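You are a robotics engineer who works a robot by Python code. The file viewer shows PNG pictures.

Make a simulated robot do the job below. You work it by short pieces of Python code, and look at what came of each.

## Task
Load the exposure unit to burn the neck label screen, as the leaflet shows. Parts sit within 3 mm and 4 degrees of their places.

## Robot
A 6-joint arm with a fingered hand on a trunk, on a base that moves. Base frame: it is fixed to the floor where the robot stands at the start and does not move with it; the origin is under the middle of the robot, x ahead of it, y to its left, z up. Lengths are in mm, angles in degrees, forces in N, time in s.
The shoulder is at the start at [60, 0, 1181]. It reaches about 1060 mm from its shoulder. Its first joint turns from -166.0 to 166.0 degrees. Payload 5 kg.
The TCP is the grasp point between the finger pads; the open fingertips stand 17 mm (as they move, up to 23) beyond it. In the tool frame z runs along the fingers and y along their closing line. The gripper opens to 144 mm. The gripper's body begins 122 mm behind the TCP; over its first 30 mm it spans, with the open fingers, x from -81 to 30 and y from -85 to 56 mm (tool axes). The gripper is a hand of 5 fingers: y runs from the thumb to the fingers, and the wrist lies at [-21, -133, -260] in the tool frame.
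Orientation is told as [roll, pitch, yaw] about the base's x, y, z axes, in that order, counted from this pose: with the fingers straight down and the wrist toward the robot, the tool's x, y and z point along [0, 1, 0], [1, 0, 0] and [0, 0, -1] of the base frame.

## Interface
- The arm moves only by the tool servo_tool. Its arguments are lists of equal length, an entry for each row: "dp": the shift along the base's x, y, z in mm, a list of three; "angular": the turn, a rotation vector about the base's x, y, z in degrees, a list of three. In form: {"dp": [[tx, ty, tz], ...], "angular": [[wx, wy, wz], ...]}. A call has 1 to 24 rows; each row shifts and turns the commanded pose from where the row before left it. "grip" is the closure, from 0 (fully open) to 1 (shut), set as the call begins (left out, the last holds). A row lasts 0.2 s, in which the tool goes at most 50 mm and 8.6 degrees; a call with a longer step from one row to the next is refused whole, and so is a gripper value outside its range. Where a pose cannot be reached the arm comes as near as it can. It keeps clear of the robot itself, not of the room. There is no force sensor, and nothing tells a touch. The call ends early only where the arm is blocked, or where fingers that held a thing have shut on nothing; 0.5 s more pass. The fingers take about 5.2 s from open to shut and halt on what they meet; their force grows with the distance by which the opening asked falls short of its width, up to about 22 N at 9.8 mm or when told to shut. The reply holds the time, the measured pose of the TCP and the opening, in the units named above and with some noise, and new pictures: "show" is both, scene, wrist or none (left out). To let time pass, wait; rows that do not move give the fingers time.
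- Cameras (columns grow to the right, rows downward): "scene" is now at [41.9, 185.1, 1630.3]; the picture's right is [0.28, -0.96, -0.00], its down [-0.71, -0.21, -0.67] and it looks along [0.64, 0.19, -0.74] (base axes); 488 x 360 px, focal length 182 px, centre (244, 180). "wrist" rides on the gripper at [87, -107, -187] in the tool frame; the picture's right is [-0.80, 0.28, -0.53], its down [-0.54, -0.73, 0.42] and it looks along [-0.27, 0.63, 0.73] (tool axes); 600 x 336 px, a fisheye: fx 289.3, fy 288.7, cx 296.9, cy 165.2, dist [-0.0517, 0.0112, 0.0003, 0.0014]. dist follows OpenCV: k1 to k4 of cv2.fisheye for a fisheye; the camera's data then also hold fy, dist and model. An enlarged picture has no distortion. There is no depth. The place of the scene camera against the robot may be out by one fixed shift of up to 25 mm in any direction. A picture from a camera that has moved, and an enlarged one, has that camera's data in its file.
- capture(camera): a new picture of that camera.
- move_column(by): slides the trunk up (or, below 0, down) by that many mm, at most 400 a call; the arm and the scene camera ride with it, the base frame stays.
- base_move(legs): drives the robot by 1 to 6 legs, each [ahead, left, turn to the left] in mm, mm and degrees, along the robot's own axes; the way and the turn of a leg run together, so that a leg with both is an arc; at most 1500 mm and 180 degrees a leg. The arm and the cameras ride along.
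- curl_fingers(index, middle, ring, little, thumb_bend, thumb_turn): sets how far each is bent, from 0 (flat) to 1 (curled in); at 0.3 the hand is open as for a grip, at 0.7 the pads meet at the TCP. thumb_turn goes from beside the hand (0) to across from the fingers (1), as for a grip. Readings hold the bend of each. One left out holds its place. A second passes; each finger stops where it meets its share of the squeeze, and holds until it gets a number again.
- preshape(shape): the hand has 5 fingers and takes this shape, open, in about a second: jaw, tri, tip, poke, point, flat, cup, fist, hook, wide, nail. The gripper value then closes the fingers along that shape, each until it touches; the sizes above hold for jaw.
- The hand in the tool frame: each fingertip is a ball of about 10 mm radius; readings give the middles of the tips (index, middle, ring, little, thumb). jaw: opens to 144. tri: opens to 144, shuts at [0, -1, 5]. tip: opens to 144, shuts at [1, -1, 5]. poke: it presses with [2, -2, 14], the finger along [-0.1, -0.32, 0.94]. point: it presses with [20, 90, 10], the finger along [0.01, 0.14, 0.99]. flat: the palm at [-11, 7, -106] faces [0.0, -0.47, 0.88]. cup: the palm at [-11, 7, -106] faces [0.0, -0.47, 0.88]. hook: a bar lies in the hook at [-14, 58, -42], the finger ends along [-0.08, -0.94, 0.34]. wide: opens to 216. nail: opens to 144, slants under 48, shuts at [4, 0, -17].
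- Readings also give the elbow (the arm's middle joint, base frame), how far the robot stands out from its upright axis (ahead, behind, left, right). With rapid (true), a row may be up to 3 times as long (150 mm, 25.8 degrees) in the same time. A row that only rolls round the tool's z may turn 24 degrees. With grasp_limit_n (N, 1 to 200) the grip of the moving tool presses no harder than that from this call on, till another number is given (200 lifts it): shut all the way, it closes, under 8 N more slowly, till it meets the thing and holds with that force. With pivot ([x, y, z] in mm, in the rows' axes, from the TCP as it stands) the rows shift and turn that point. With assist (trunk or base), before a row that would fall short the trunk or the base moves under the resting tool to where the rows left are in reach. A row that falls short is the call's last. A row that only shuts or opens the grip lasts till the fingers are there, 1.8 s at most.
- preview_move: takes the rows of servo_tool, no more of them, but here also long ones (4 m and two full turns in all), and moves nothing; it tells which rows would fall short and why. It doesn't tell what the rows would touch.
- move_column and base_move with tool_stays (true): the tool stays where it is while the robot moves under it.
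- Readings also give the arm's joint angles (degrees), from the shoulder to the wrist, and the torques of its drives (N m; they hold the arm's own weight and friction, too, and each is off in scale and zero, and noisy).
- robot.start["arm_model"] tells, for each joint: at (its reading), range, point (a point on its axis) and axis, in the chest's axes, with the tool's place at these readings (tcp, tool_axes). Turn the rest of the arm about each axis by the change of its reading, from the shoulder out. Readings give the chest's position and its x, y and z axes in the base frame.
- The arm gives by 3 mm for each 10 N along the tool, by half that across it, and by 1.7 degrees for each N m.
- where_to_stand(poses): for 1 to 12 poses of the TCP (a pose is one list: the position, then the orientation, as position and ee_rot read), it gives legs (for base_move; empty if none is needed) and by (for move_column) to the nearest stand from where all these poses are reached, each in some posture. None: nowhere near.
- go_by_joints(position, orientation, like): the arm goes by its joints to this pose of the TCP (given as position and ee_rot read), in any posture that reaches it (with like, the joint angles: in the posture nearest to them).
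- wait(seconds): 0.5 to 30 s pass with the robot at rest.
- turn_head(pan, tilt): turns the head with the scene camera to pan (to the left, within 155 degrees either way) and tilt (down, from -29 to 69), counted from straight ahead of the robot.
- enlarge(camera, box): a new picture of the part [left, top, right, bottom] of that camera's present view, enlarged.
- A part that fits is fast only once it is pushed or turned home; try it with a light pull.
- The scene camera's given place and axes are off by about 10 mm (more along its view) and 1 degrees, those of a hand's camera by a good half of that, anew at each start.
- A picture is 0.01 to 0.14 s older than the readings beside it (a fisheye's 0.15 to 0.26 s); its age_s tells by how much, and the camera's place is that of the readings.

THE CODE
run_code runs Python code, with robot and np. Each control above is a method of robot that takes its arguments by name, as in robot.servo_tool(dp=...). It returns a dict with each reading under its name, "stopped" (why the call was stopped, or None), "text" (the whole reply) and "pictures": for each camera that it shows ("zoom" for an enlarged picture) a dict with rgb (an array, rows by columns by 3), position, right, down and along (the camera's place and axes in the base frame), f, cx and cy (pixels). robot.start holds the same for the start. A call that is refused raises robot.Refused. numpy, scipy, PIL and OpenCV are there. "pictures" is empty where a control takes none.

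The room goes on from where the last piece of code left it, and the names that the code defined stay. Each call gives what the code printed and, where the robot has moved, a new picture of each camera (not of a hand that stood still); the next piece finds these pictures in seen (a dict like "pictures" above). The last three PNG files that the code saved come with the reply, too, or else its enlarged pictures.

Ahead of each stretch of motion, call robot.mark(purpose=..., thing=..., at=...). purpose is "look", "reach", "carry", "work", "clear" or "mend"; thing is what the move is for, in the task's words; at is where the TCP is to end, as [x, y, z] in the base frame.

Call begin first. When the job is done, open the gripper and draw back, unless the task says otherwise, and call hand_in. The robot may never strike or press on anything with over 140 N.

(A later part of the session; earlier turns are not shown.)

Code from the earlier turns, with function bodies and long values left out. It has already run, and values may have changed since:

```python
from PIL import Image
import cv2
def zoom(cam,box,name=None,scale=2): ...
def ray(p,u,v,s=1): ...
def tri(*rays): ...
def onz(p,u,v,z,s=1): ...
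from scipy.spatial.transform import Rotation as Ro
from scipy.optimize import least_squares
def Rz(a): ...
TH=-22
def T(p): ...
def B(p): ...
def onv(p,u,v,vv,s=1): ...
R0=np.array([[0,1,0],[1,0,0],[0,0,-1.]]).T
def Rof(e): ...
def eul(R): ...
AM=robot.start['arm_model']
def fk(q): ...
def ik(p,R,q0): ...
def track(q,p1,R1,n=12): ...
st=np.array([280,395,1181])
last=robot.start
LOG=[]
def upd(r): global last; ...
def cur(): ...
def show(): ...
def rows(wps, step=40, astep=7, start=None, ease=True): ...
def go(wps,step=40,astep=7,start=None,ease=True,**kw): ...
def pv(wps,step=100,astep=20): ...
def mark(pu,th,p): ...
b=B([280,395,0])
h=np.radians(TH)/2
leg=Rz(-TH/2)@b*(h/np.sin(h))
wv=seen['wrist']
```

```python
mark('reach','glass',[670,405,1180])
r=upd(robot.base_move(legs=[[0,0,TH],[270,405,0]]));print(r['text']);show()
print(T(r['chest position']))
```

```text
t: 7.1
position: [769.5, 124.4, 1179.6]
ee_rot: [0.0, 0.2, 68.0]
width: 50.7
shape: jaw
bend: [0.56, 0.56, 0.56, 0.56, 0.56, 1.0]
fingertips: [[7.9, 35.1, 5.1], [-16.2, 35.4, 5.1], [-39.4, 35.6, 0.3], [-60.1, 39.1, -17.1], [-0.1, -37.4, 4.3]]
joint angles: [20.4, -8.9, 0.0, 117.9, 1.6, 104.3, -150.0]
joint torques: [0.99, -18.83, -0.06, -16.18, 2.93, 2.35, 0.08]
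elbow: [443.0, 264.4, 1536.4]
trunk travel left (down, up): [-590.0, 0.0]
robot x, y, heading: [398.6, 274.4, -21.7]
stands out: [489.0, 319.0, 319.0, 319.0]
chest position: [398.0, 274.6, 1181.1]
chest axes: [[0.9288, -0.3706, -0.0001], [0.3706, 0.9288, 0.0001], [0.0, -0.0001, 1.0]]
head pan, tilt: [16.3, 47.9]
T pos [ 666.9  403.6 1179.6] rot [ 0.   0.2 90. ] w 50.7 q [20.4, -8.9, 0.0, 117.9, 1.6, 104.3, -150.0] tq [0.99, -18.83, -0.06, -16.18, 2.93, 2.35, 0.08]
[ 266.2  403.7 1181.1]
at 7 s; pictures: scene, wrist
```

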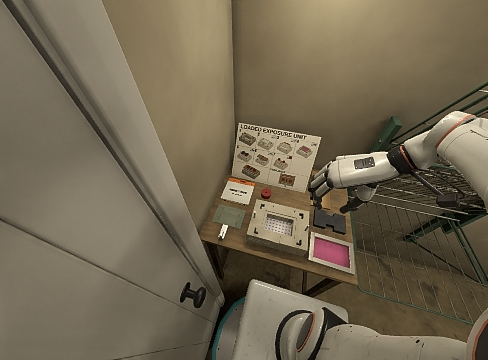

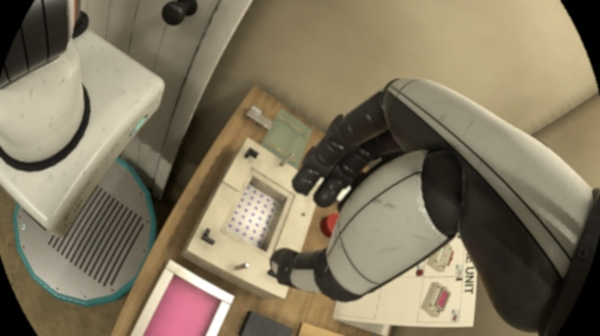

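```python
import time,pickle
def camR(p):
    R=np.array([p['right'],p['down'],p['along']],float).T
    U,_,Vt=np.linalg.svd(R);return Rz(TH).T@U@Vt
V={}
def snap(name,cam,box,tile=None):
    tw,th=tile or ((80,60) if cam=='scene' else (100,100))
    l,t,r_,b=box;nx=max(1,int(np.ceil((r_-l-4)/(tw-4))));ny=max(1,int(np.ceil((b-t-4)/(th-4))))
    tl=[]
    for x in np.linspace(l,r_-tw,nx):
        for y in np.linspace(t,b-th,ny):
            rr=robot.enlarge(camera=cam,box=[int(x),int(y),int(x)+tw,int(y)+th]);tl.append(rr['pictures']['zoom'])
    full=robot.capture(camera=cam)
    V[name]=dict(cam=cam,tiles=tl,full=full['pictures'][cam],o=T(np.mean([p['position'] for p in tl],0)),R=Ro.from_matrix([camR(p) for p in tl]).mean().as_matrix(),rd=dict(LOG[-1]))
    print(name,len(tl),'pos',V[name]['o'],'sd',np.std([p['position'] for p in tl],0).round(2))
    return full
t=time.time()
f=snap('s1','scene',[195,120,365,290]);print(time.time()-t);print(f['text'],f.keys())
f=snap('w1','wrist',[130,85,350,336]);print(time.time()-t)
CAL={'scene':np.zeros(6),'wrist':np.zeros(6)}; DV={}
def pose(n,cal=None,dv=None):
    v=V[n];c=(cal or CAL)[v['cam']];d=(DV if dv is None else dv).get(n,np.zeros(6))
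    return v['o']+v['R']@c[:3]+d[:3],Ro.from_rotvec(np.radians(d[3:])).as_matrix()@v['R']@Ro.from_rotvec(np.radians(c[3:6])).as_matrix()
def sample(n,D):
    # D: camera-frame directions (...,3) -> rgb
    v=V[n];z=np.maximum(D[...,2],1e-6);x=D[...,0]/z;y=D[...,1]/z
    p=v['full']
    if v['cam']=='wrist':
        r=np.hypot(x,y)+1e-9;a=np.arctan(r);k=p['dist'];s=a*(1+k[0]*a**2+k[1]*a**4+k[2]*a**6+k[3]*a**8)/r
        mx,my=p['f']*x*s+p['cx'],p['fy']*y*s+p['cy']
    else: mx,my=p['f']*x+p['cx'],p['f']*y+p['cy']
    out=cv2.remap(p['rgb'],(mx-PO).astype('f4'),(my-PO).astype('f4'),cv2.INTER_CUBIC).astype('f4')*1e-3;W=np.full(x.shape,1e-3,'f4')
    for p in v['tiles']:
        mx=(p['f']*x+p['cx']-PO).astype('f4');my=(p['f']*y+p['cy']-PO).astype('f4');h,w=p['rgb'].shape[:2]
        wt=np.clip(np.minimum(np.minimum(mx-1,w-2-mx),np.minimum(my-1,h-2-my))/10,0,1)
        if wt.max()>0: out+=cv2.remap(p['rgb'],mx,my,cv2.INTER_CUBIC)*wt[...,None];W+=wt
    return out/W[...,None]
PO=0.5
IM={}
def look(n,X,half,fn,size=1000,gain=1.0,asp=1.0):
    o,R=pose(n);a=np.array(X,float)-o;d=np.linalg.norm(a);a/=d
    r=np.cross(a,[0,0,1.]);r/=np.linalg.norm(r);dn=np.cross(a,r)
    Q=R.T@np.array([r,dn,a]).T;f=size/2/(half/d);H=int(size*asp)
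    u,v=np.meshgrid(np.arange(size),np.arange(H))
    D=np.stack([(u-size/2)/f,(v-H/2)/f,np.ones(u.shape)],-1)@Q.T
    im=(255*np.clip(sample(n,D)/255,0,1)**(1/gain)).astype('u1')
    L=dict(n=n,Q=Q,f=f,cx=size/2,cy=H/2,im=im)
    if fn: Image.fromarray(im).save(fn+'.png');IM[fn]=L
    return L
def cdir(L,u,v):
    d=L['Q']@np.array([(u-L['cx'])/L['f'],(v-L['cy'])/L['f'],1]);return d/np.linalg.norm(d)
def wray(L,u,v):
    o,R=pose(L['n']);return o,R@cdir(L,u,v)
def proj(L,X):
    o,R=pose(L['n']);d=(np.array(X,float)-o)@R@L['Q'];return np.stack([d[...,0]/d[...,2]*L['f']+L['cx'],d[...,1]/d[...,2]*L['f']+L['cy']],-1)
def hit(L,u,v,z):
    o,d=wray(L,u,v);return o+d*(z-o[2])/d[2]
look('s1',[760,570,880],190,'s1u');look('w1',[760,560,880],190,'w1u');look('s1',[840,820,820],210,'s1g');
```

```text
s1 9 pos [ 307.3  588.8 1630.3] sd [0. 0. 0.]
3.3960673809051514
taken dict_keys(['stopped', 'text', 'taken', 'pictures'])
w1 9 pos [ 577.9  297.7 1367.2] sd [0. 0. 0.]
14.458547353744507
at 7 s; pictures: s1u.png, w1u.png, s1g.png
```

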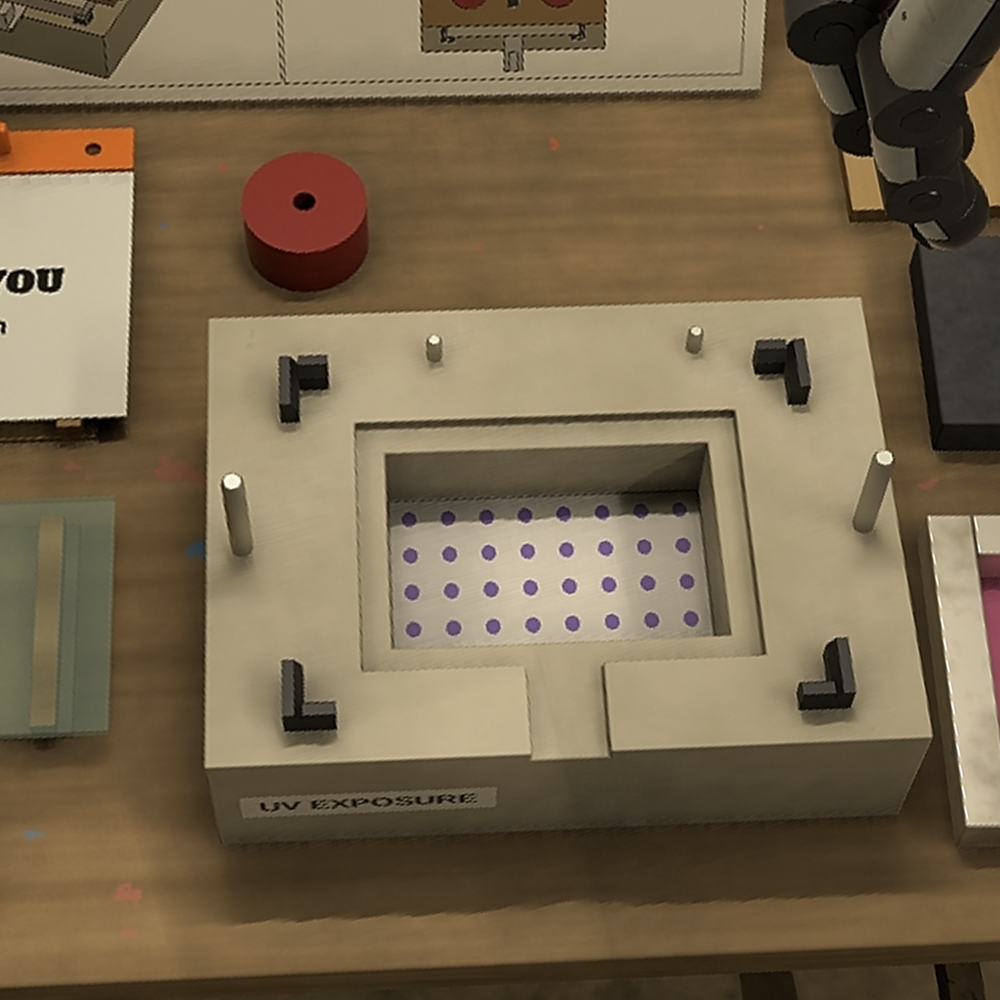

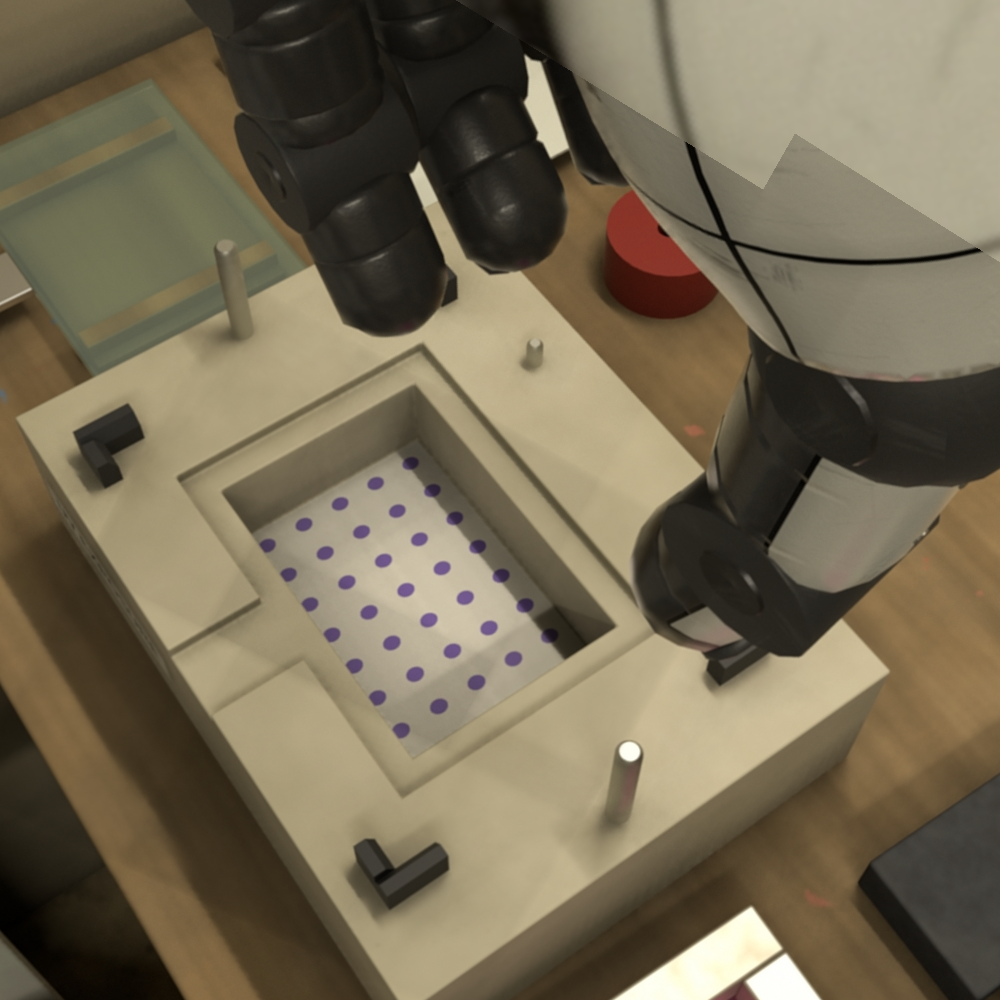

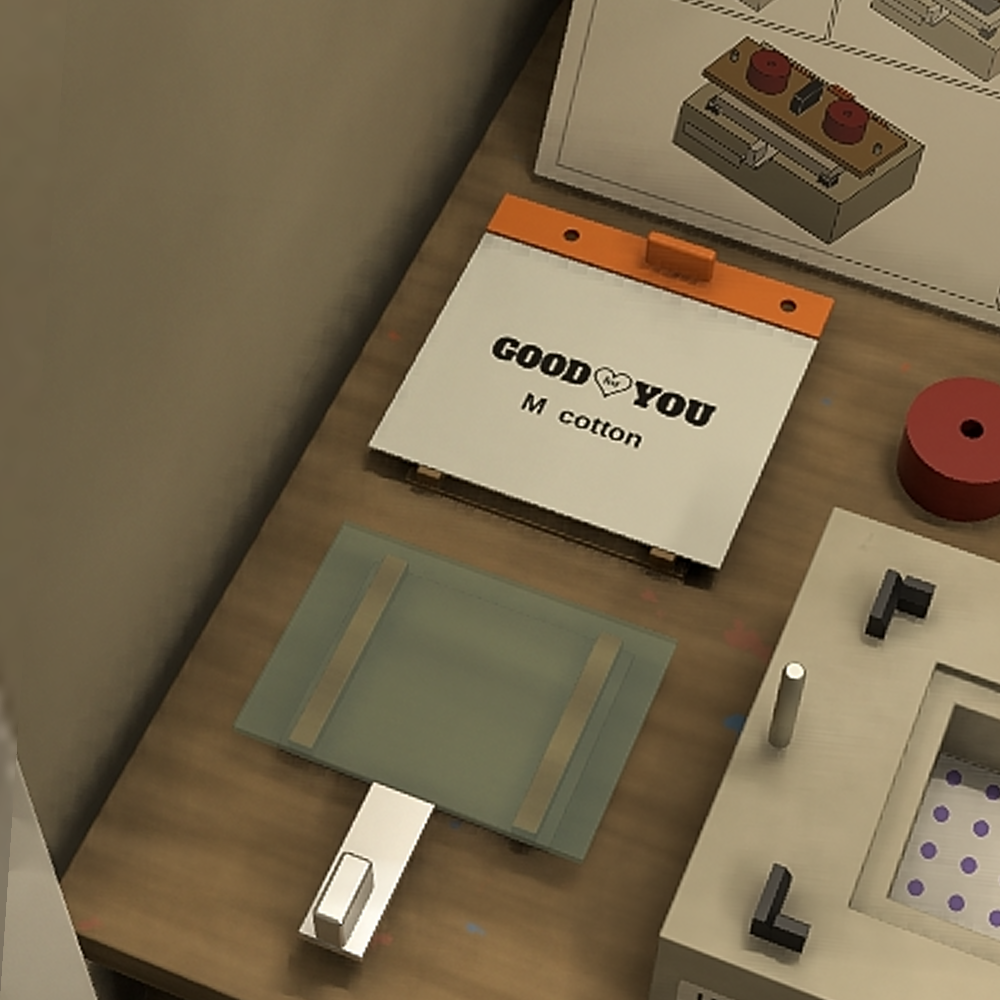

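```python
print(hit(IM['s1g'],343,885,845))
mark('reach','glass',[660,800,930])
go([([660,800,1180],[0,0,90])],step=48)
snap('s2','scene',[195,120,375,290]);snap('w2','wrist',[130,100,400,336])
look('s2',[1000,340,820],260,'s2r');look('w2',[760,800,820],150,'w2g');
```

```text
[642.3 796.6 845. ]
T pos [ 660.2  796.2 1180.3] rot [ 0.1  0.1 89.9] w 48.2 q [-36.0, 0.0, 0.0, 108.7, 20.0, 62.8, -88.5] tq [-2.98, -27.78, 0.03, -23.66, 5.1, -0.72, 0.19]
s2 9 pos [ 307.8  588.8 1630.2] sd [0. 0. 0.]
w2 9 pos [ 573.3  689.2 1366. ] sd [0. 0. 0.]
at 10 s; pictures: scene, wrist, s2r.png, w2g.png
```

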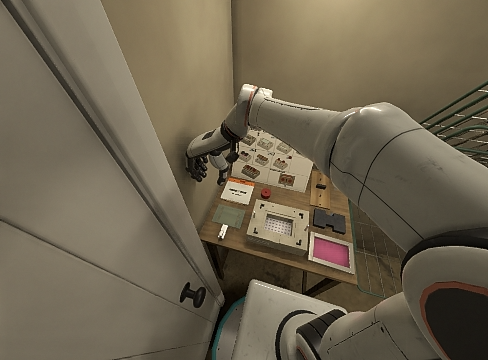

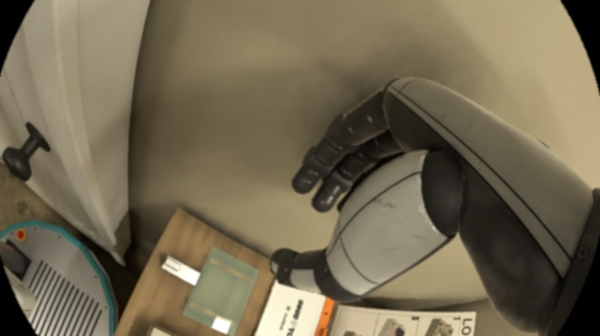

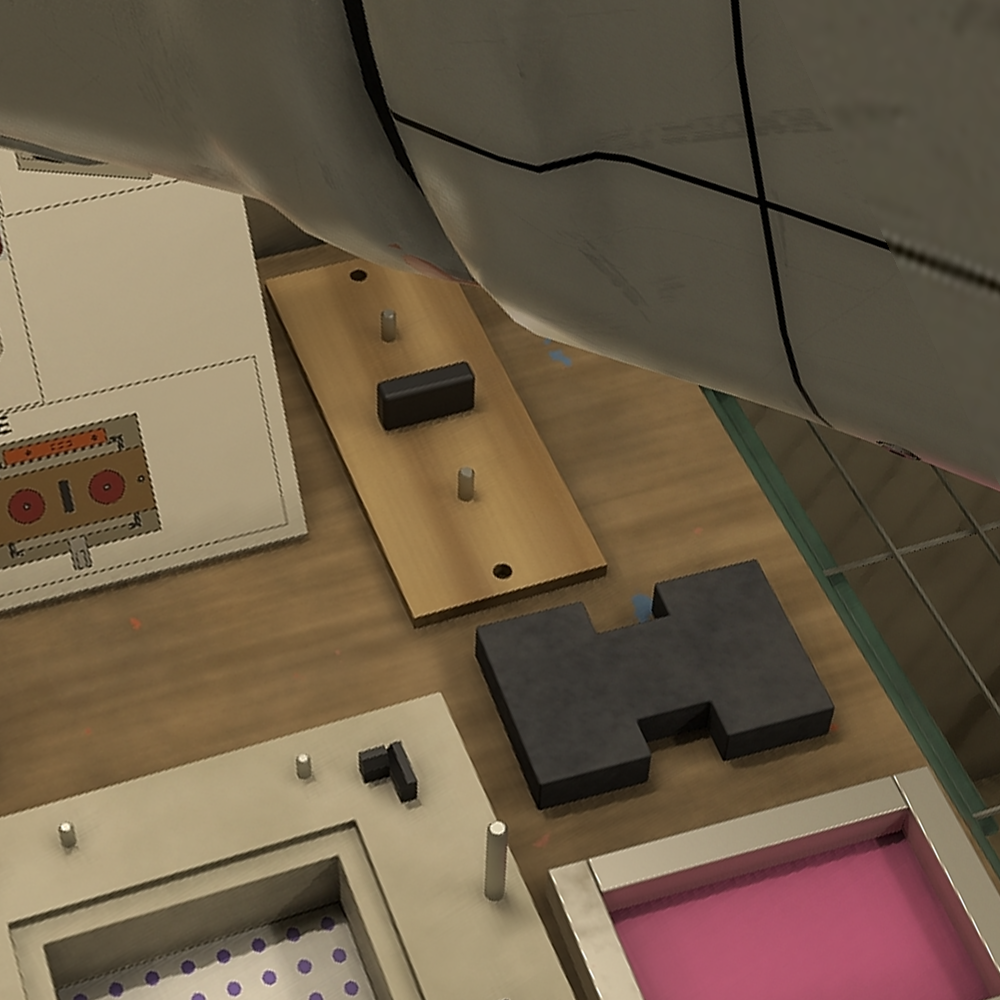

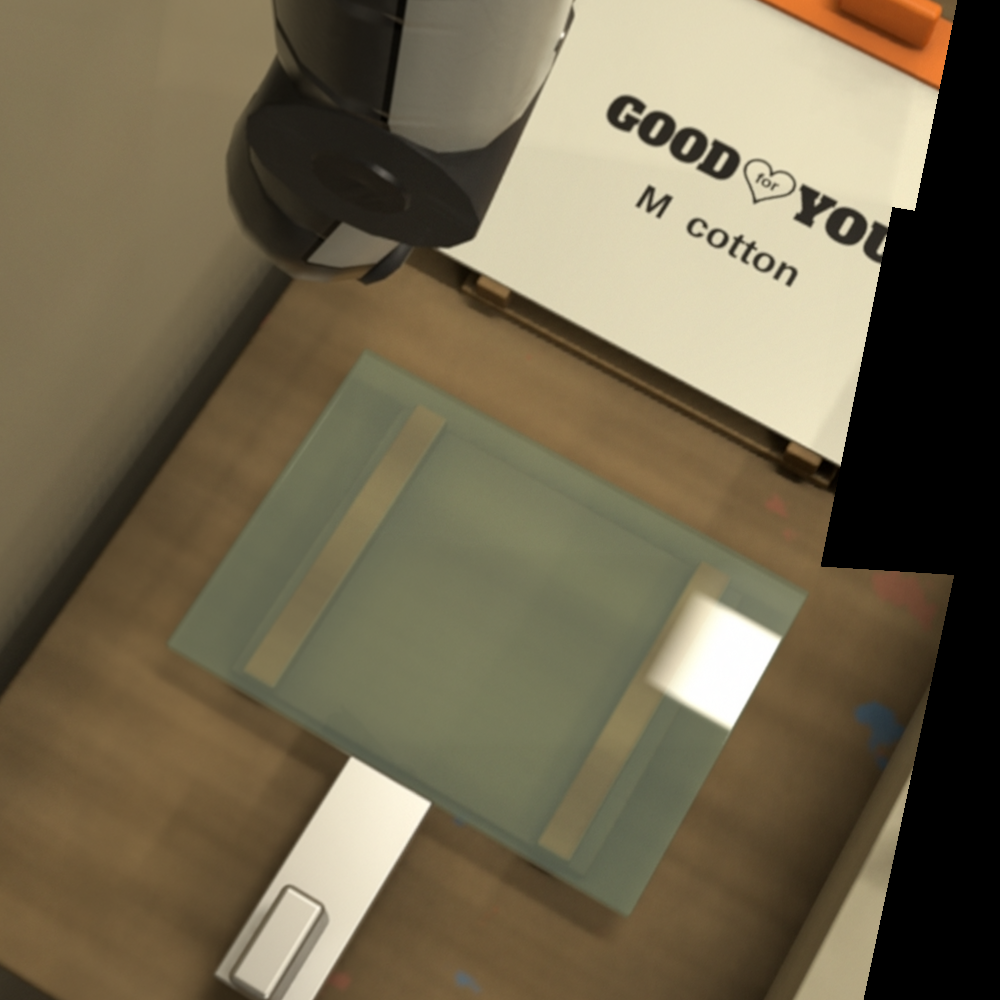

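```python
print(last['text'])
g,w=IM['s1g'],IM['w2g']
for n,a,b in [('gl FL',(235,724),(167,642)),('gl BL',(346,522),(364,351)),('gl BR',(677,639),(808,591)),('gl FR',(583,857),(628,912)),('blue',(473,928),(465,980))]:
    print(n,*tri(wray(g,*a),wray(w,*b)))
look('w1',[740,800,820],150,'w1g')
print(hit(w,0,695,800),hit(w,290,280,800),hit(g,62,878,800),hit(g,500,110,800))
snap('s2h','scene',[170,100,260,200]);look('s2h',[680,820,1240],130,'s2h',gain=1.4);
```

```text
t: 9.6
position: [910.4, 490.9, 1180.3]
ee_rot: [0.1, 0.1, 67.9]
width: 48.2
shape: jaw
bend: [0.56, 0.6, 0.56, 0.56, 0.56, 1.0]
fingertips: [[7.9, 34.8, 6.1], [-14.4, 29.6, 4.7], [-39.4, 35.6, 0.3], [-60.1, 39.1, -17.1], [-0.1, -37.4, 4.3]]
joint angles: [-36.0, 0.0, 0.0, 108.7, 20.0, 62.8, -88.5]
joint torques: [-2.98, -27.78, 0.03, -23.66, 5.1, -0.72, 0.19]
elbow: [493.0, 263.4, 1535.9]
joints allow a turn about the tool's z of: [200.0, -70.0]
trunk travel left (down, up): [-590.0, 0.0]
robot x, y, heading: [398.5, 274.1, -21.7]
stands out: [485.0, 319.0, 476.0, 319.0]
chest position: [398.2, 274.4, 1181.0]
chest axes: [[0.9286, -0.3711, -0.0004], [0.3711, 0.9286, -0.0001], [0.0004, -0.0001, 1.0]]
head pan, tilt: [16.3, 47.9]
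gl FL [655.7 836.9 909.5] [4.0, 4.0]
gl BL [743.  834.7 919.7] [4.5, 4.5]
gl BR [736.5 705.6 934.1] [2.5, 2.5]
gl FR [653.7 706.1 917.4] [2.6, 2.6]
blue [624.  732.6 897.5] [3.3, 3.3]
[636.5 900.7 800. ] [798.3 902.2 800. ] [621.  909.4 800. ] [1067.9  918.9  800. ]
s2h 4 pos [ 307.8  588.8 1630.2] sd [0. 0. 0.]
at 10 s; pictures: w1g.png, s2h.png
```

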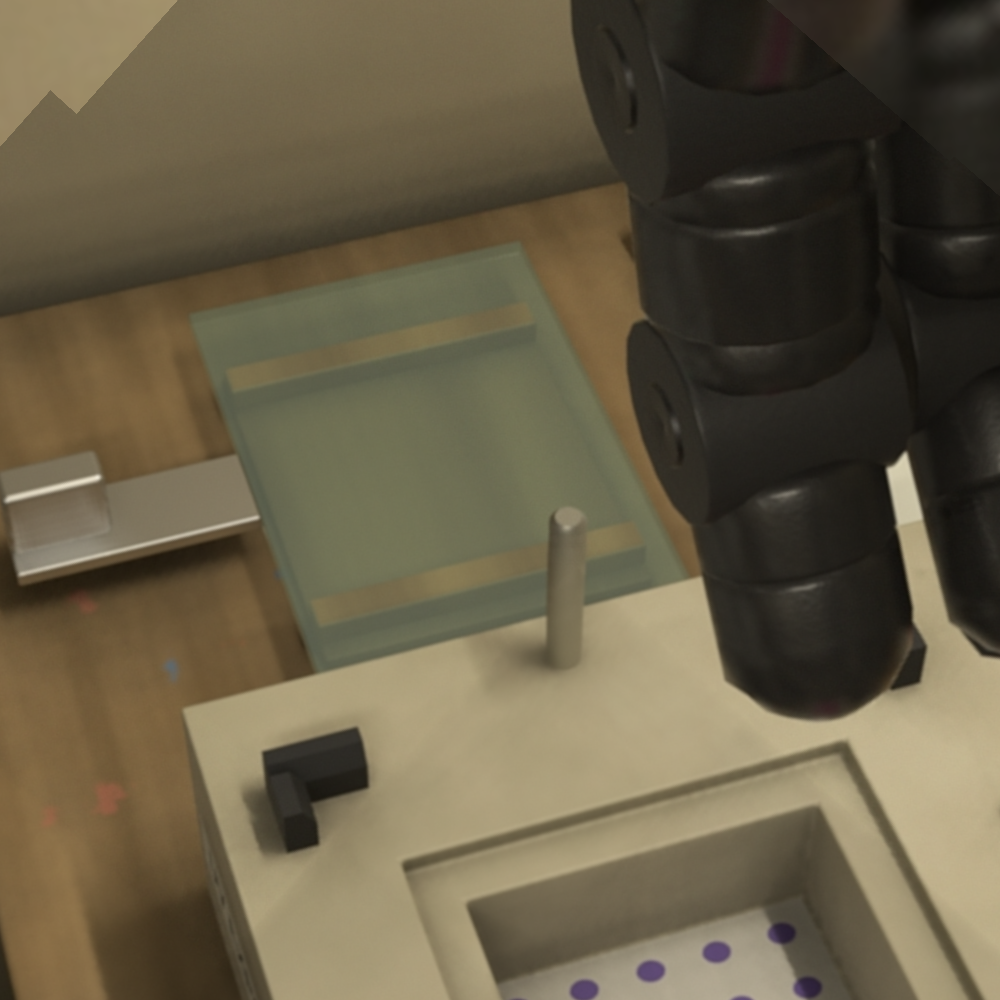

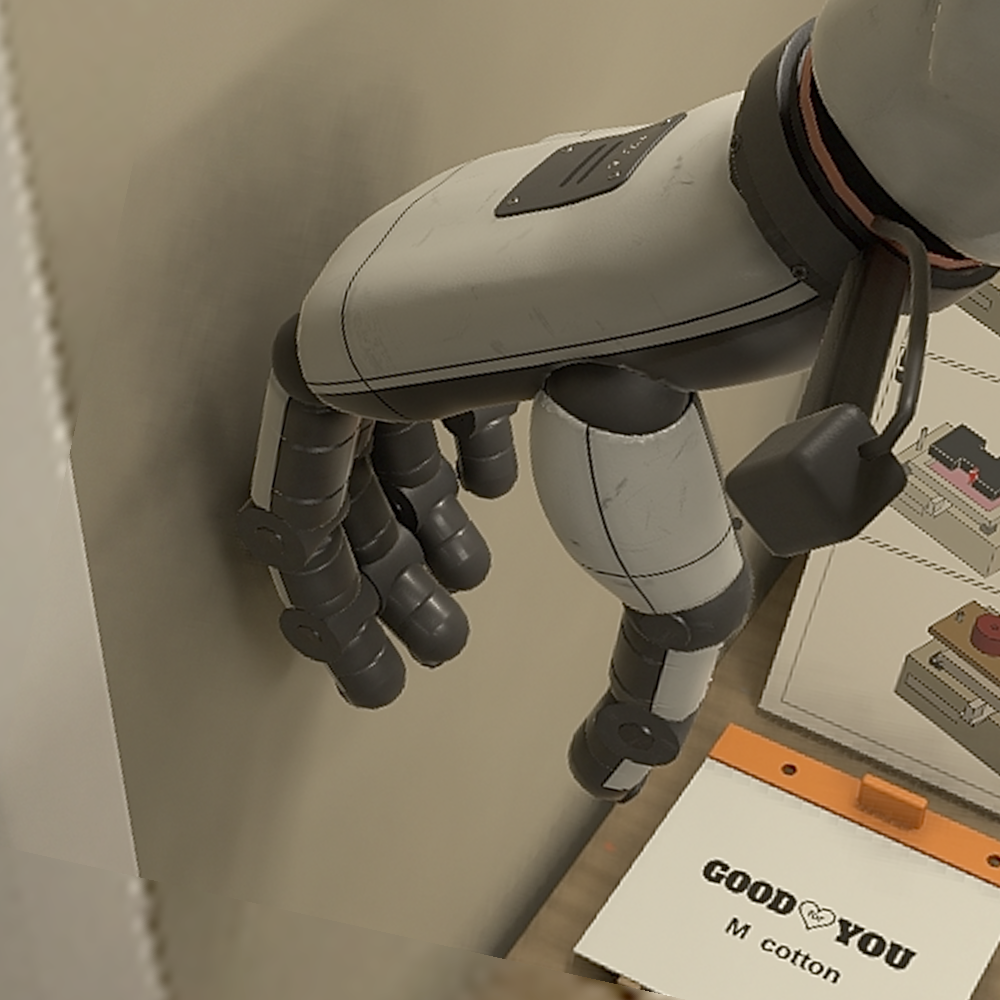

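```python
w1g=IM['w1g']
for n,a,b in [('gl FL',(191,314),(167,642)),('gl BL',(520,241),(364,351)),('blue',(172,668),(465,980)),('tab',(52,474),(275,940))]:
    print(n,*tri(wray(w1g,*a),wray(w,*b)))
mark('mend','glass',[650,762,1180])
go([([650,762,1180],[0,0,90])],start=(np.array([660,800,1180.]),Rof([0,0,90])))
print(last['fingertips'],last['stands out'])
snap('w2b','wrist',[130,140,400,336]);
```

```text
gl FL [660.7 841.5 881.3] [0.4, 0.4]
gl BL [758.8 842.1 881.8] [1.1, 1.1]
blue [628.7 732.9 858.6] [0.7, 0.7]
tab [609.5 772.8 898.4] [0.5, 0.5]
T pos [ 648.8  761.8 1178.8] rot [ 0.   0.1 90. ] w 50.6 q [-32.9, -4.9, 0.0, 113.8, 20.1, 64.8, -92.3] tq [1.04, -24.54, -0.1, -19.72, 2.66, -0.08, 0.03]
[[7.9, 34.8, 6.1], [-14.4, 34.1, 5.4], [-39.4, 35.6, 0.3], [-60.1, 39.1, -17.1], [-0.1, -37.4, 4.3]] [473.0, 319.0, 444.0, 319.0]
w2b 6 pos [ 560.6  655.2 1367.8] sd [0. 0. 0.]
at 11 s; pictures: scene, wrist, 071_zoom.png, 072_zoom.png, 073_zoom.png
```

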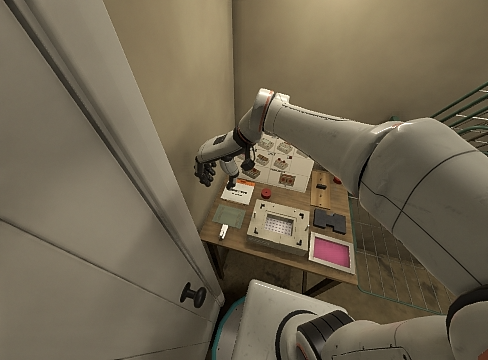

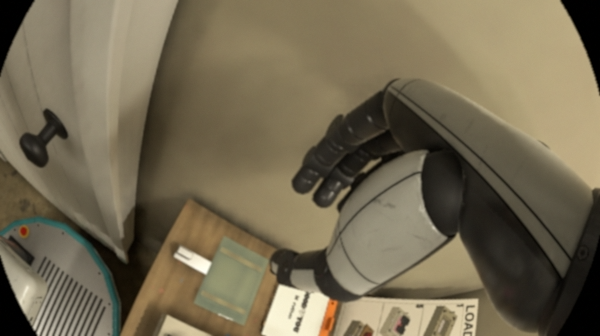

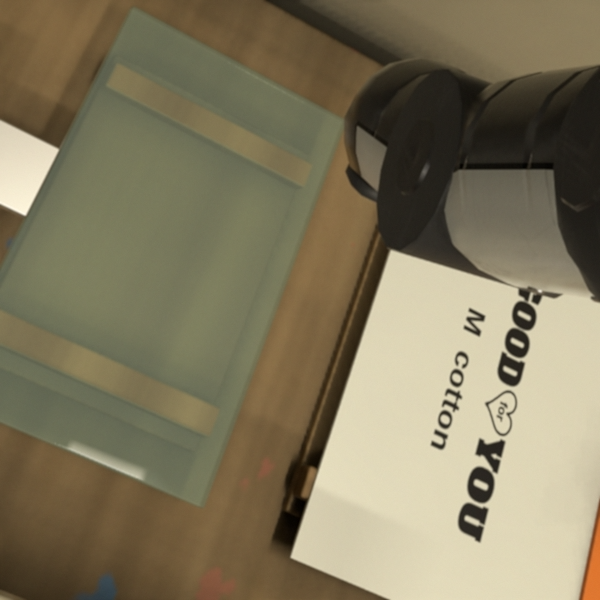

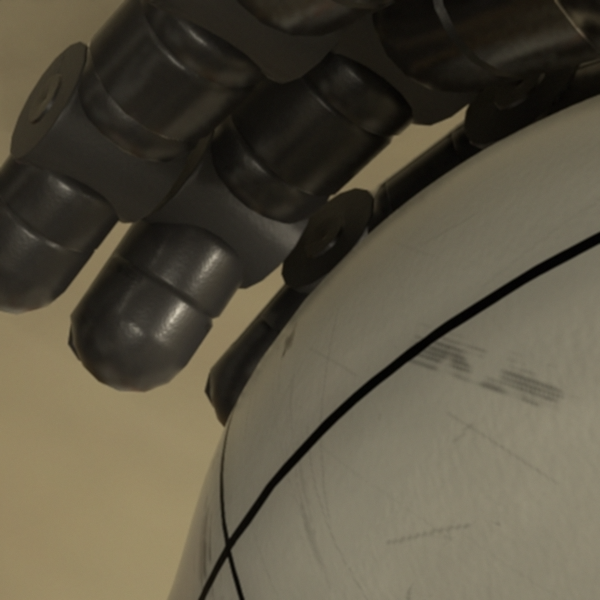

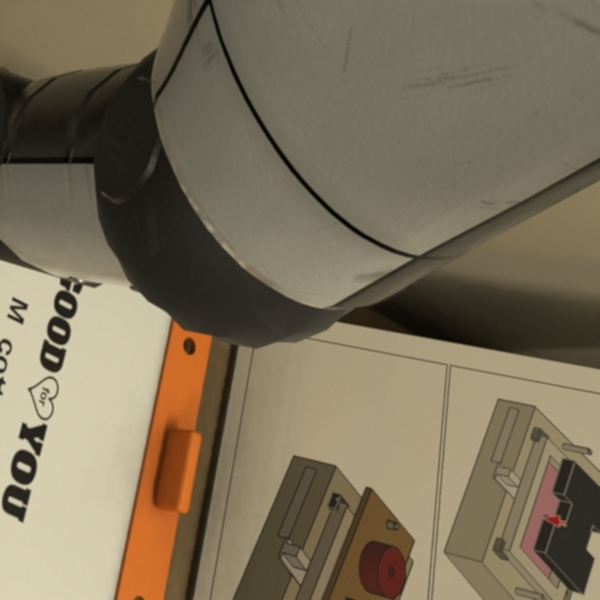

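```python
mark('reach','glass',[649,762,980])
r=upd(robot.move_column(by=-200));show();print(r['chest position'],r['robot x, y, heading'])
snap('s3','scene',[160,90,400,280]);snap('w3','wrist',[130,140,420,336])
look('s3',[730,545,925],170,'s3u');look('s3',[780,780,880],210,'s3g');look('w3',[680,770,880],110,'w3g');
```

```text
T pos [648.4 761.2 979.7] rot [ 0.   0.2 90. ] w 50.6 q [-32.9, -4.9, 0.0, 113.6, 19.9, 65.0, -92.2] tq [0.65, -23.23, -0.22, -19.8, 2.65, -0.04, 0.1]
[400.0, 274.3, 980.7] [398.7, 274.4, -21.7]
s3 16 pos [ 307.7  590.6 1429.9] sd [0. 0. 0.]
w3 6 pos [ 560.4  654.2 1169.7] sd [0. 0. 0.]
at 14 s; pictures: scene, wrist, s3u.png, s3g.png, w3g.png
```

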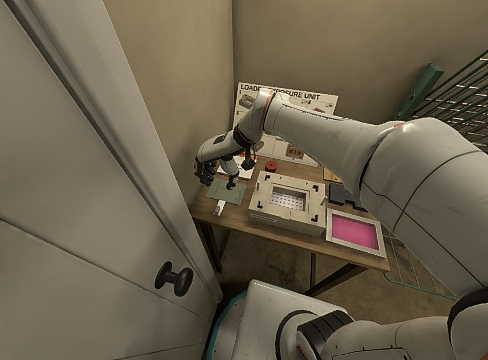

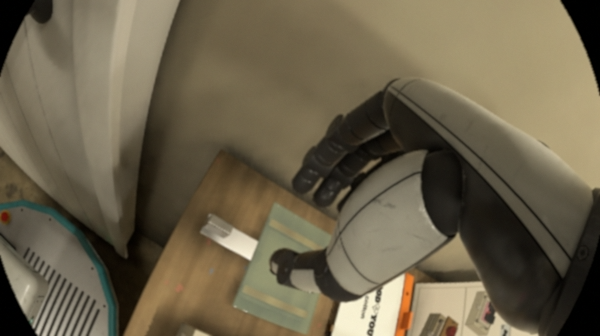

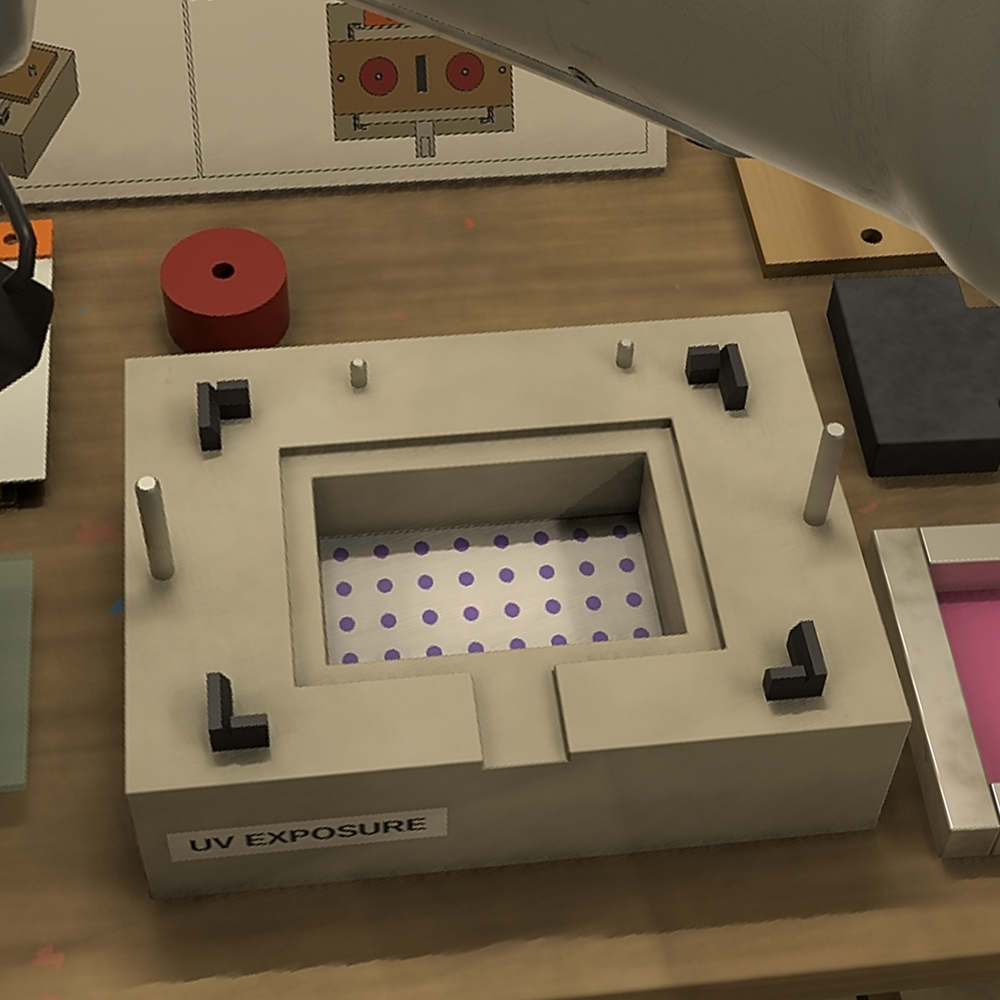

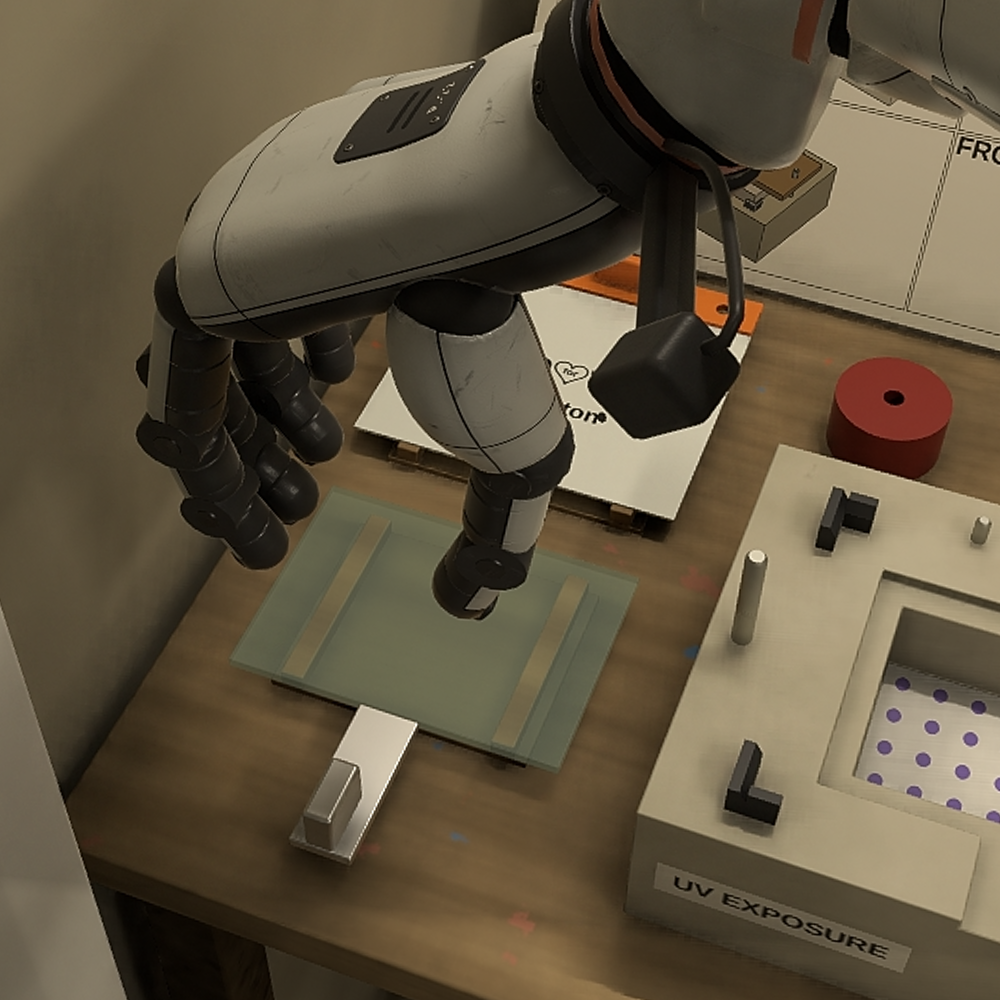

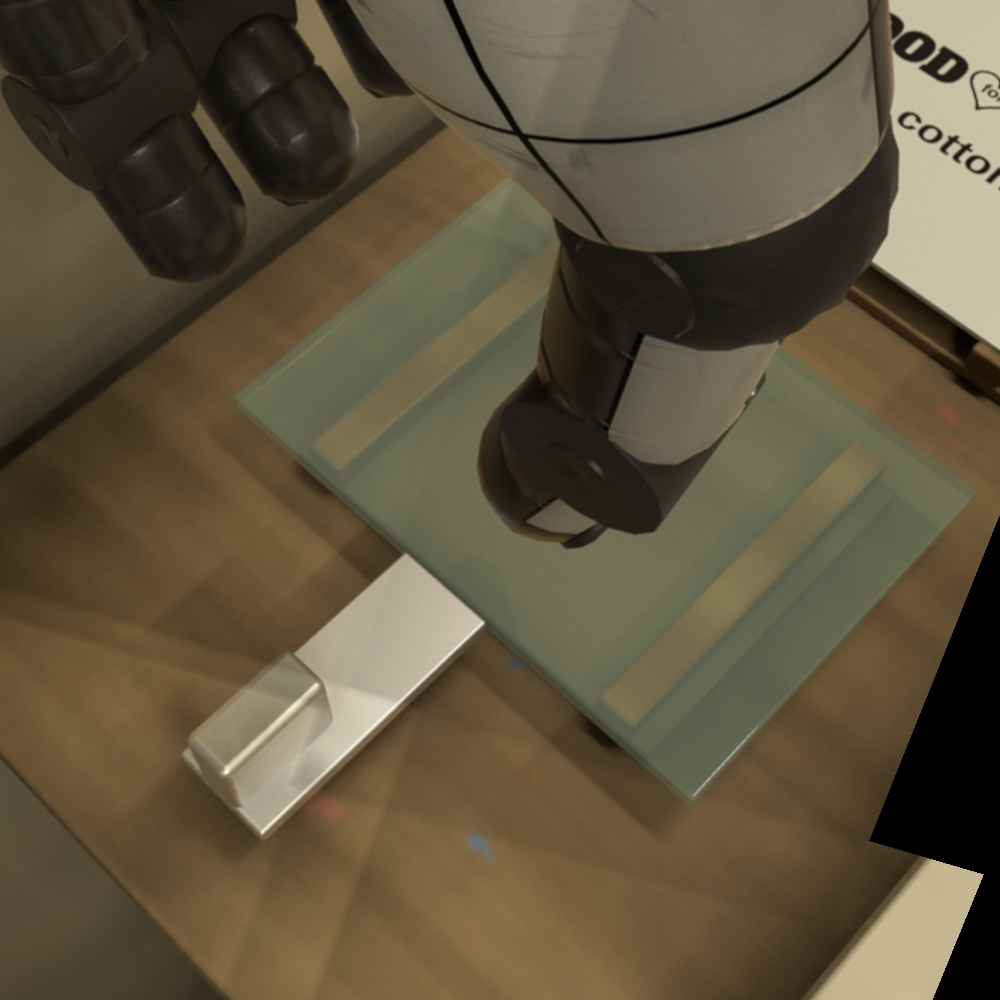

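```python
PR={};PRI={}   # parameter values and priors (mean, sd)
def par(**k):
    for n,v in k.items():
        v,sd=v if isinstance(v,tuple) else (v,30)
        PR[n]=float(v);PRI[n]=(float(v),sd)
BODY=[]
def body(n,p,e=(0,0,0),sd=(30,30,30,.02,.02,5)):
    par(**{f'{n}_{i}':(float(x),s) for i,(x,s) in enumerate(zip(list(p)+list(e),sd))})
    if n not in BODY: BODY.append(n)
def bp(n,P=None):
    P=P or PR;x=[P[f'{n}_{i}'] for i in range(6)];return np.array(x[:3]),Ro.from_euler('xyz',x[3:],degrees=True).as_matrix()
def regview(n):
    s=(.5,.08) if V[n]['cam']=='wrist' else (.9,.08)
    if f'd{n}_0' not in PR: par(**{f'd{n}_{i}':(0.,s[i//3]) for i in range(6)})
par(**{f'scene_{i}':(0.,(20,1.2)[i//3]) for i in range(6)});par(**{f'wrist_{i}':(0.,(6,.7)[i//3]) for i in range(6)})
def vec(n,P): return np.array([P[f'{n}_{i}'] for i in range(6)])
_w=robot.start['pictures']['wrist'];_R=Rz(TH).T@Rof(robot.start['ee_rot'])
_l=[(Rz(TH).T@Rof(V[n]['rd']['ee_rot']),T(V[n]['rd']['position']),V[n]) for n in V if V[n]['cam']=='wrist']
print([R.T@(v['o']-p) for R,p,v in _l])
WO=np.mean([R.T@(v['o']-p) for R,p,v in _l],0);WR=Ro.from_matrix([R.T@v['R'] for R,p,v in _l]).mean().as_matrix()
def toolpose(n,P=None):
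    d=vec('d'+n,P or PR);v=V[n];R=Ro.from_rotvec(np.radians(d[3:])).as_matrix()@v['R']@WR.T;return v['o']+d[:3]-R@WO,R
class Env(dict):
    def __init__(s,P): s.P=P;s.used=set()
    def __missing__(s,k):
        if k in s.P: s.used.add(k);return s.P[k]
        if k in BODY: p,R=bp(k,s.P);s.used|={f'{k}_{i}' for i in range(6)}
        elif k.startswith('H_'): p,R=toolpose(k[2:],s.P);s.used|={f'd{k[2:]}_{i}' for i in range(6)}
        elif k=='W': p,R=np.zeros(3),np.eye(3)
        else: raise KeyError(k)
        s[k]=f=lambda x,y,z:p+R@np.array([x,y,z]);return f
CC={}
def ev(e,E=None):
    if e not in CC: CC[e]=compile(e,'e','eval')
    return eval(CC[e],{},Env(PR) if E is None else E)
OBS={}  # view -> {key: (kind, dirs, sd rad)}
def pts(L,lst,sd=1.5):
    L=IM[L] if isinstance(L,str) else L;regview(L['n'])
    for t in lst: OBS.setdefault(L['n'],{})[t[0]]=('p',cdir(L,t[1],t[2]),(t[3] if len(t)>3 else sd)/L['f'])
def vres(n,P,detail=False):
    E=Env(P);c=V[n]['cam'];o,R=pose(n,{c:vec(c,P)},{n:vec('d'+n,P)});out=[]
    for k,(kind,d,sd) in OBS[n].items():
        if kind=='p':
            x=(ev(k,E)-o)@R;D=np.linalg.norm(x);r=(x/D-d)/sd
        else:
            a=(ev(k[0],E)-o)@R;b=(ev(k[1],E)-o)@R;nn=np.array([a[1]*b[2]-a[2]*b[1],a[2]*b[0]-a[0]*b[2],a[0]*b[1]-a[1]*b[0]]);r=d@nn/np.linalg.norm(nn)/sd;D=np.linalg.norm(a+b)/2
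        out.append((k,r*sd*D) if detail else r)
    if detail: return out
    r=np.concatenate(out);r=np.sign(r)*np.sqrt(4*np.log1p(r*r/4))
    return r,E.used|{f'{m}_{i}' for m in (c,'d'+n) for i in range(6)}
def sync():
    for c in CAL: CAL[c]=vec(c,PR)
    for n in OBS: DV[n]=vec('d'+n,PR)
SD={}
def solve(it=30):
    names=list(PR);ix={n:i for i,n in enumerate(names)};m=np.array([PRI[n][0] for n in names]);s=np.array([PRI[n][1] for n in names]);vs=[n for n in OBS if OBS[n]]
    def f(x): P=dict(zip(names,x));return np.concatenate([vres(n,P)[0] for n in vs]+[(x-m)/s])
    def J(x):
        P=dict(zip(names,x));Js=[]
        for n in vs:
            r,used=vres(n,P);j=np.zeros((len(r),len(x)))
            for k in used: P[k]+=1e-5;j[:,ix[k]]=(vres(n,P)[0]-r)/1e-5;P[k]-=1e-5
            Js.append(j)
        return np.vstack(Js+[np.diag(1/s)])
    S=least_squares(f,[PR[n] for n in names],J,max_nfev=it,x_scale='jac');PR.update(zip(names,S.x));sync()
    SD.update(zip(names,np.sqrt(np.diag(np.linalg.inv(S.jac.T@S.jac)))));print('cost',round(2*S.cost,1),'n',len(S.fun)-len(names),S.nfev)
def rep(*ns):
    for n in ns:
        if n+'_0' in PR: print('\n'+n,np.round(vec(n,PR),2).tolist(),'sd',np.round(vec(n,SD),2).tolist(),end=' ')
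        else: print(f'{n}={PR[n]:.1f}±{SD[n]:.1f}',end=' ')
    print()
def worst(th=.7,views=None):
    for n in views or OBS:
        l=[(k,round(float(np.linalg.norm(r) if isinstance(k,str) else np.median(r)),1)) for k,r in vres(n,PR,True)];print(n,[x for x in l if abs(x[1])>th])
body('U',[720,535,925]);par(uf=90,ub=95,uw=125,ra=50,rb=70,nw=13,px=0,py=112,ph=45,qx=76,qy=50,qh=10,ld=35,lx=0,lpx=15,lpy=15,tz=858,rd=4,wa=40,wb=60)
body('G',[710,773,881]);par(ga=49,gb=69,gs=115,gw=12,gz=(0,2))
UC=['U(-uf,uw,0)','U(ub,uw,0)','U(ub,-uw,0)','U(-uf,-uw,0)'];RC=['U(-ra,rb,0)','U(ra,rb,0)','U(ra,-rb,0)','U(-ra,-rb,0)']
def GC(g): return [f'{g}(-ga,gb,0)',f'{g}(ga,gb,0)',f'{g}(ga,-gb,0)',f'{g}(-ga,-gb,0)']
def GS(g): return [f'{g}(-gs,gw,gz)',f'{g}(-ga,gw,gz)',f'{g}(-ga,-gw,gz)',f'{g}(-gs,-gw,gz)']
PT=['U(px,py,ph)','U(px,-py,ph)','U(qx,qy,qh)','U(qx,-qy,qh)']
def Z(names,c): return [(n,*x) for n,x in zip(names,c) if x]
def LED(i,j): return f'U(lx+({2-i})*lpx,({3.5-j})*lpy,-ld)'
pts('s1u',Z(UC,[(205,767),(209,319),(861,297),(932,738)])+Z(RC,[(361,671),(355,423),(735,410),(765,655)])+Z(PT,[(232,481),(883,457),(434,340),(696,331)])+[(LED(0,0),408,519),(LED(3,0),413,629),(LED(3,7),691,619),(LED(1,7),683,545)])
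pts('s3u',Z(UC,[(126,793),(125,359),(787,311),(910,720)])+Z(RC,[(296,686),(279,448),(671,418),(726,649)])+Z(PT,[(148,483),(836,429),(358,363),(626,343)])+[(LED(0,0),340,554),(LED(2,0),347,624),(LED(2,7),633,599),(LED(1,7),626,565)])
pts('w1u',Z(UC,[(17,417),None,(889,671),None])+Z(RC,[(177,478),(423,343),None,(402,798)])+Z(PT,[(225,246),(630,751),(535,344),None])+[(LED(0,0),411,463),(LED(3,0),304,524),(LED(3,7),439,706),(LED(1,7),513,659)])
pts('s1g',Z(GC('G'),[(235,724),(346,522),(677,639),(583,857)])+Z(GS('G'),[(299,934),(374,783),(435,804),(361,957)]),2)
pts('s3g',Z(GC('G'),[(230,659),(332,487),(639,578),(559,767)])+Z(GS('G'),[(290,839),(361,705),(417,723),(349,860)]),2)
pts('w1g',Z(GC('G'),[(191,314),(520,241),None,None])+Z(GS('G'),[None,(237,456),(259,516),(18,577)]),2)
pts('w2g',Z(GC('G'),[(167,642),(364,351),(808,591),(628,912)])+Z(GS('G'),[(215,972),(352,757),(431,802),None]),2)
pts('w3g',Z(GC('G'),[(234,399),None,(977,491),(692,797)])+Z(GS('G'),[(182,754),(406,554),(485,623),(262,835)]),2)
par(b1x=628,b1y=733,r1x=600,r1y=690,r2x=950,r2y=500,r3x=610,r3y=760)
pts('s1g',[('W(b1x,b1y,tz)',473,928),('W(r3x,r3y,tz)',385,939)],2);pts('s3g',[('W(b1x,b1y,tz)',458,837),('W(r1x,r1y,tz)',521,922),('W(r3x,r3y,tz)',372,848)],2)
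pts('w1g',[('W(b1x,b1y,tz)',172,668),('W(r1x,r1y,tz)',108,798),('W(r3x,r3y,tz)',85,602)],2);pts('w2g',[('W(b1x,b1y,tz)',465,980)],2);pts('w3g',[('W(b1x,b1y,tz)',481,845),('W(r3x,r3y,tz)',327,808)],3)
pts('s1u',[('W(r1x,r1y,tz)',127,893),('W(r2x,r2y,tz)',553,145),('U(-uf,-uw,tz-U_2)',898,815)],2);pts('s3u',[('W(r1x,r1y,tz)',49,958),('W(r2x,r2y,tz)',469,223),('U(-uf,-uw,tz-U_2)',876,828)],2)
ft=V['w3']['rd']['fingertips'];print(ft)
FT=lambda n,i:f'H_{n}'+str(tuple(V[n]['rd']['fingertips'][i]))
pts('w3g',[(FT('w3',0),189,224,4),(FT('w3',1),302,147,4)]);pts('s3g',[(FT('w3',0),260,541,2),(FT('w3',1),291,496,2),(FT('w3',2),316,436,2),(FT('w3',3),330,360,3),(FT('w3',4),464,586,4)])
solve(150);rep('scene','wrist','U','G',*'uf ub uw ra rb px py ph qx qy qh ld lx lpx lpy tz ga gb gs gw gz'.split());worst()
```

```text
[array([  89. , -106.6, -187.2]), array([  87.1, -107.4, -185.4]), array([  88.2, -106.9, -188.8]), array([  87.9, -107.7, -189.6])]
[[7.9, 34.8, 6.1], [-14.4, 34.1, 5.4], [-39.4, 35.6, 0.3], [-60.1, 39.1, -17.1], [-0.1, -37.4, 4.3]]
cost 242.1 n 306 18

scene [5.83, -4.3, -18.85, -1.35, 1.03, -0.2] sd [2.37, 2.38, 2.76, 0.2, 0.19, 0.15] 
wrist [-0.18, 1.03, 0.78, -1.1, -0.97, 0.01] sd [0.89, 0.91, 2.29, 0.15, 0.16, 0.19] 
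U [705.7, 523.96, 919.83, 0.0, 0.0, 0.26] sd [1.48, 1.11, 1.79, 0.02, 0.02, 0.18] 
G [708.93, 759.94, 867.7, -0.0, 0.0, 0.25] sd [1.5, 1.13, 2.07, 0.02, 0.02, 0.2] uf=85.2±0.4 ub=100.4±0.5 uw=125.3±0.4 ra=51.2±0.2 rb=71.0±0.2 px=-0.1±0.5 py=112.5±0.4 ph=47.4±0.7 qx=79.3±0.8 qy=40.5±0.4 qh=10.8±1.1 ld=38.9±0.8 lx=-0.0±0.5 lpx=15.7±0.2 lpy=14.8±0.1 tz=850.6±2.0 ga=49.9±0.2 gb=69.6±0.3 gs=115.0±0.5 gw=12.1±0.2 gz=-1.5±0.6 
s1 [('U(qx,-qy,qh)', 17.6), ('G(-ga,-gb,0)', 0.9), ('W(r3x,r3y,tz)', 0.8)]
s3 [('U(qx,-qy,qh)', 17.6), ('G(ga,gb,0)', 0.9), ('H_w3(-0.1, -37.4, 4.3)', 1.4)]
w1 [('U(lx+(-1)*lpx,(-3.5)*lpy,-ld)', 13.7), ('U(lx+(1)*lpx,(-3.5)*lpy,-ld)', 13.7), ('G(-ga,gb,0)', 0.8)]
w2 [('G(ga,gb,0)', 0.9), ('G(-ga,-gb,0)', 0.8), ('G(-gs,gw,gz)', 1.0)]
w3 [('G(ga,-gb,0)', 1.0), ('H_w3(-14.4, 34.1, 5.4)', 0.8)]
at 14 s; pictures: none, as the robot has not moved
```

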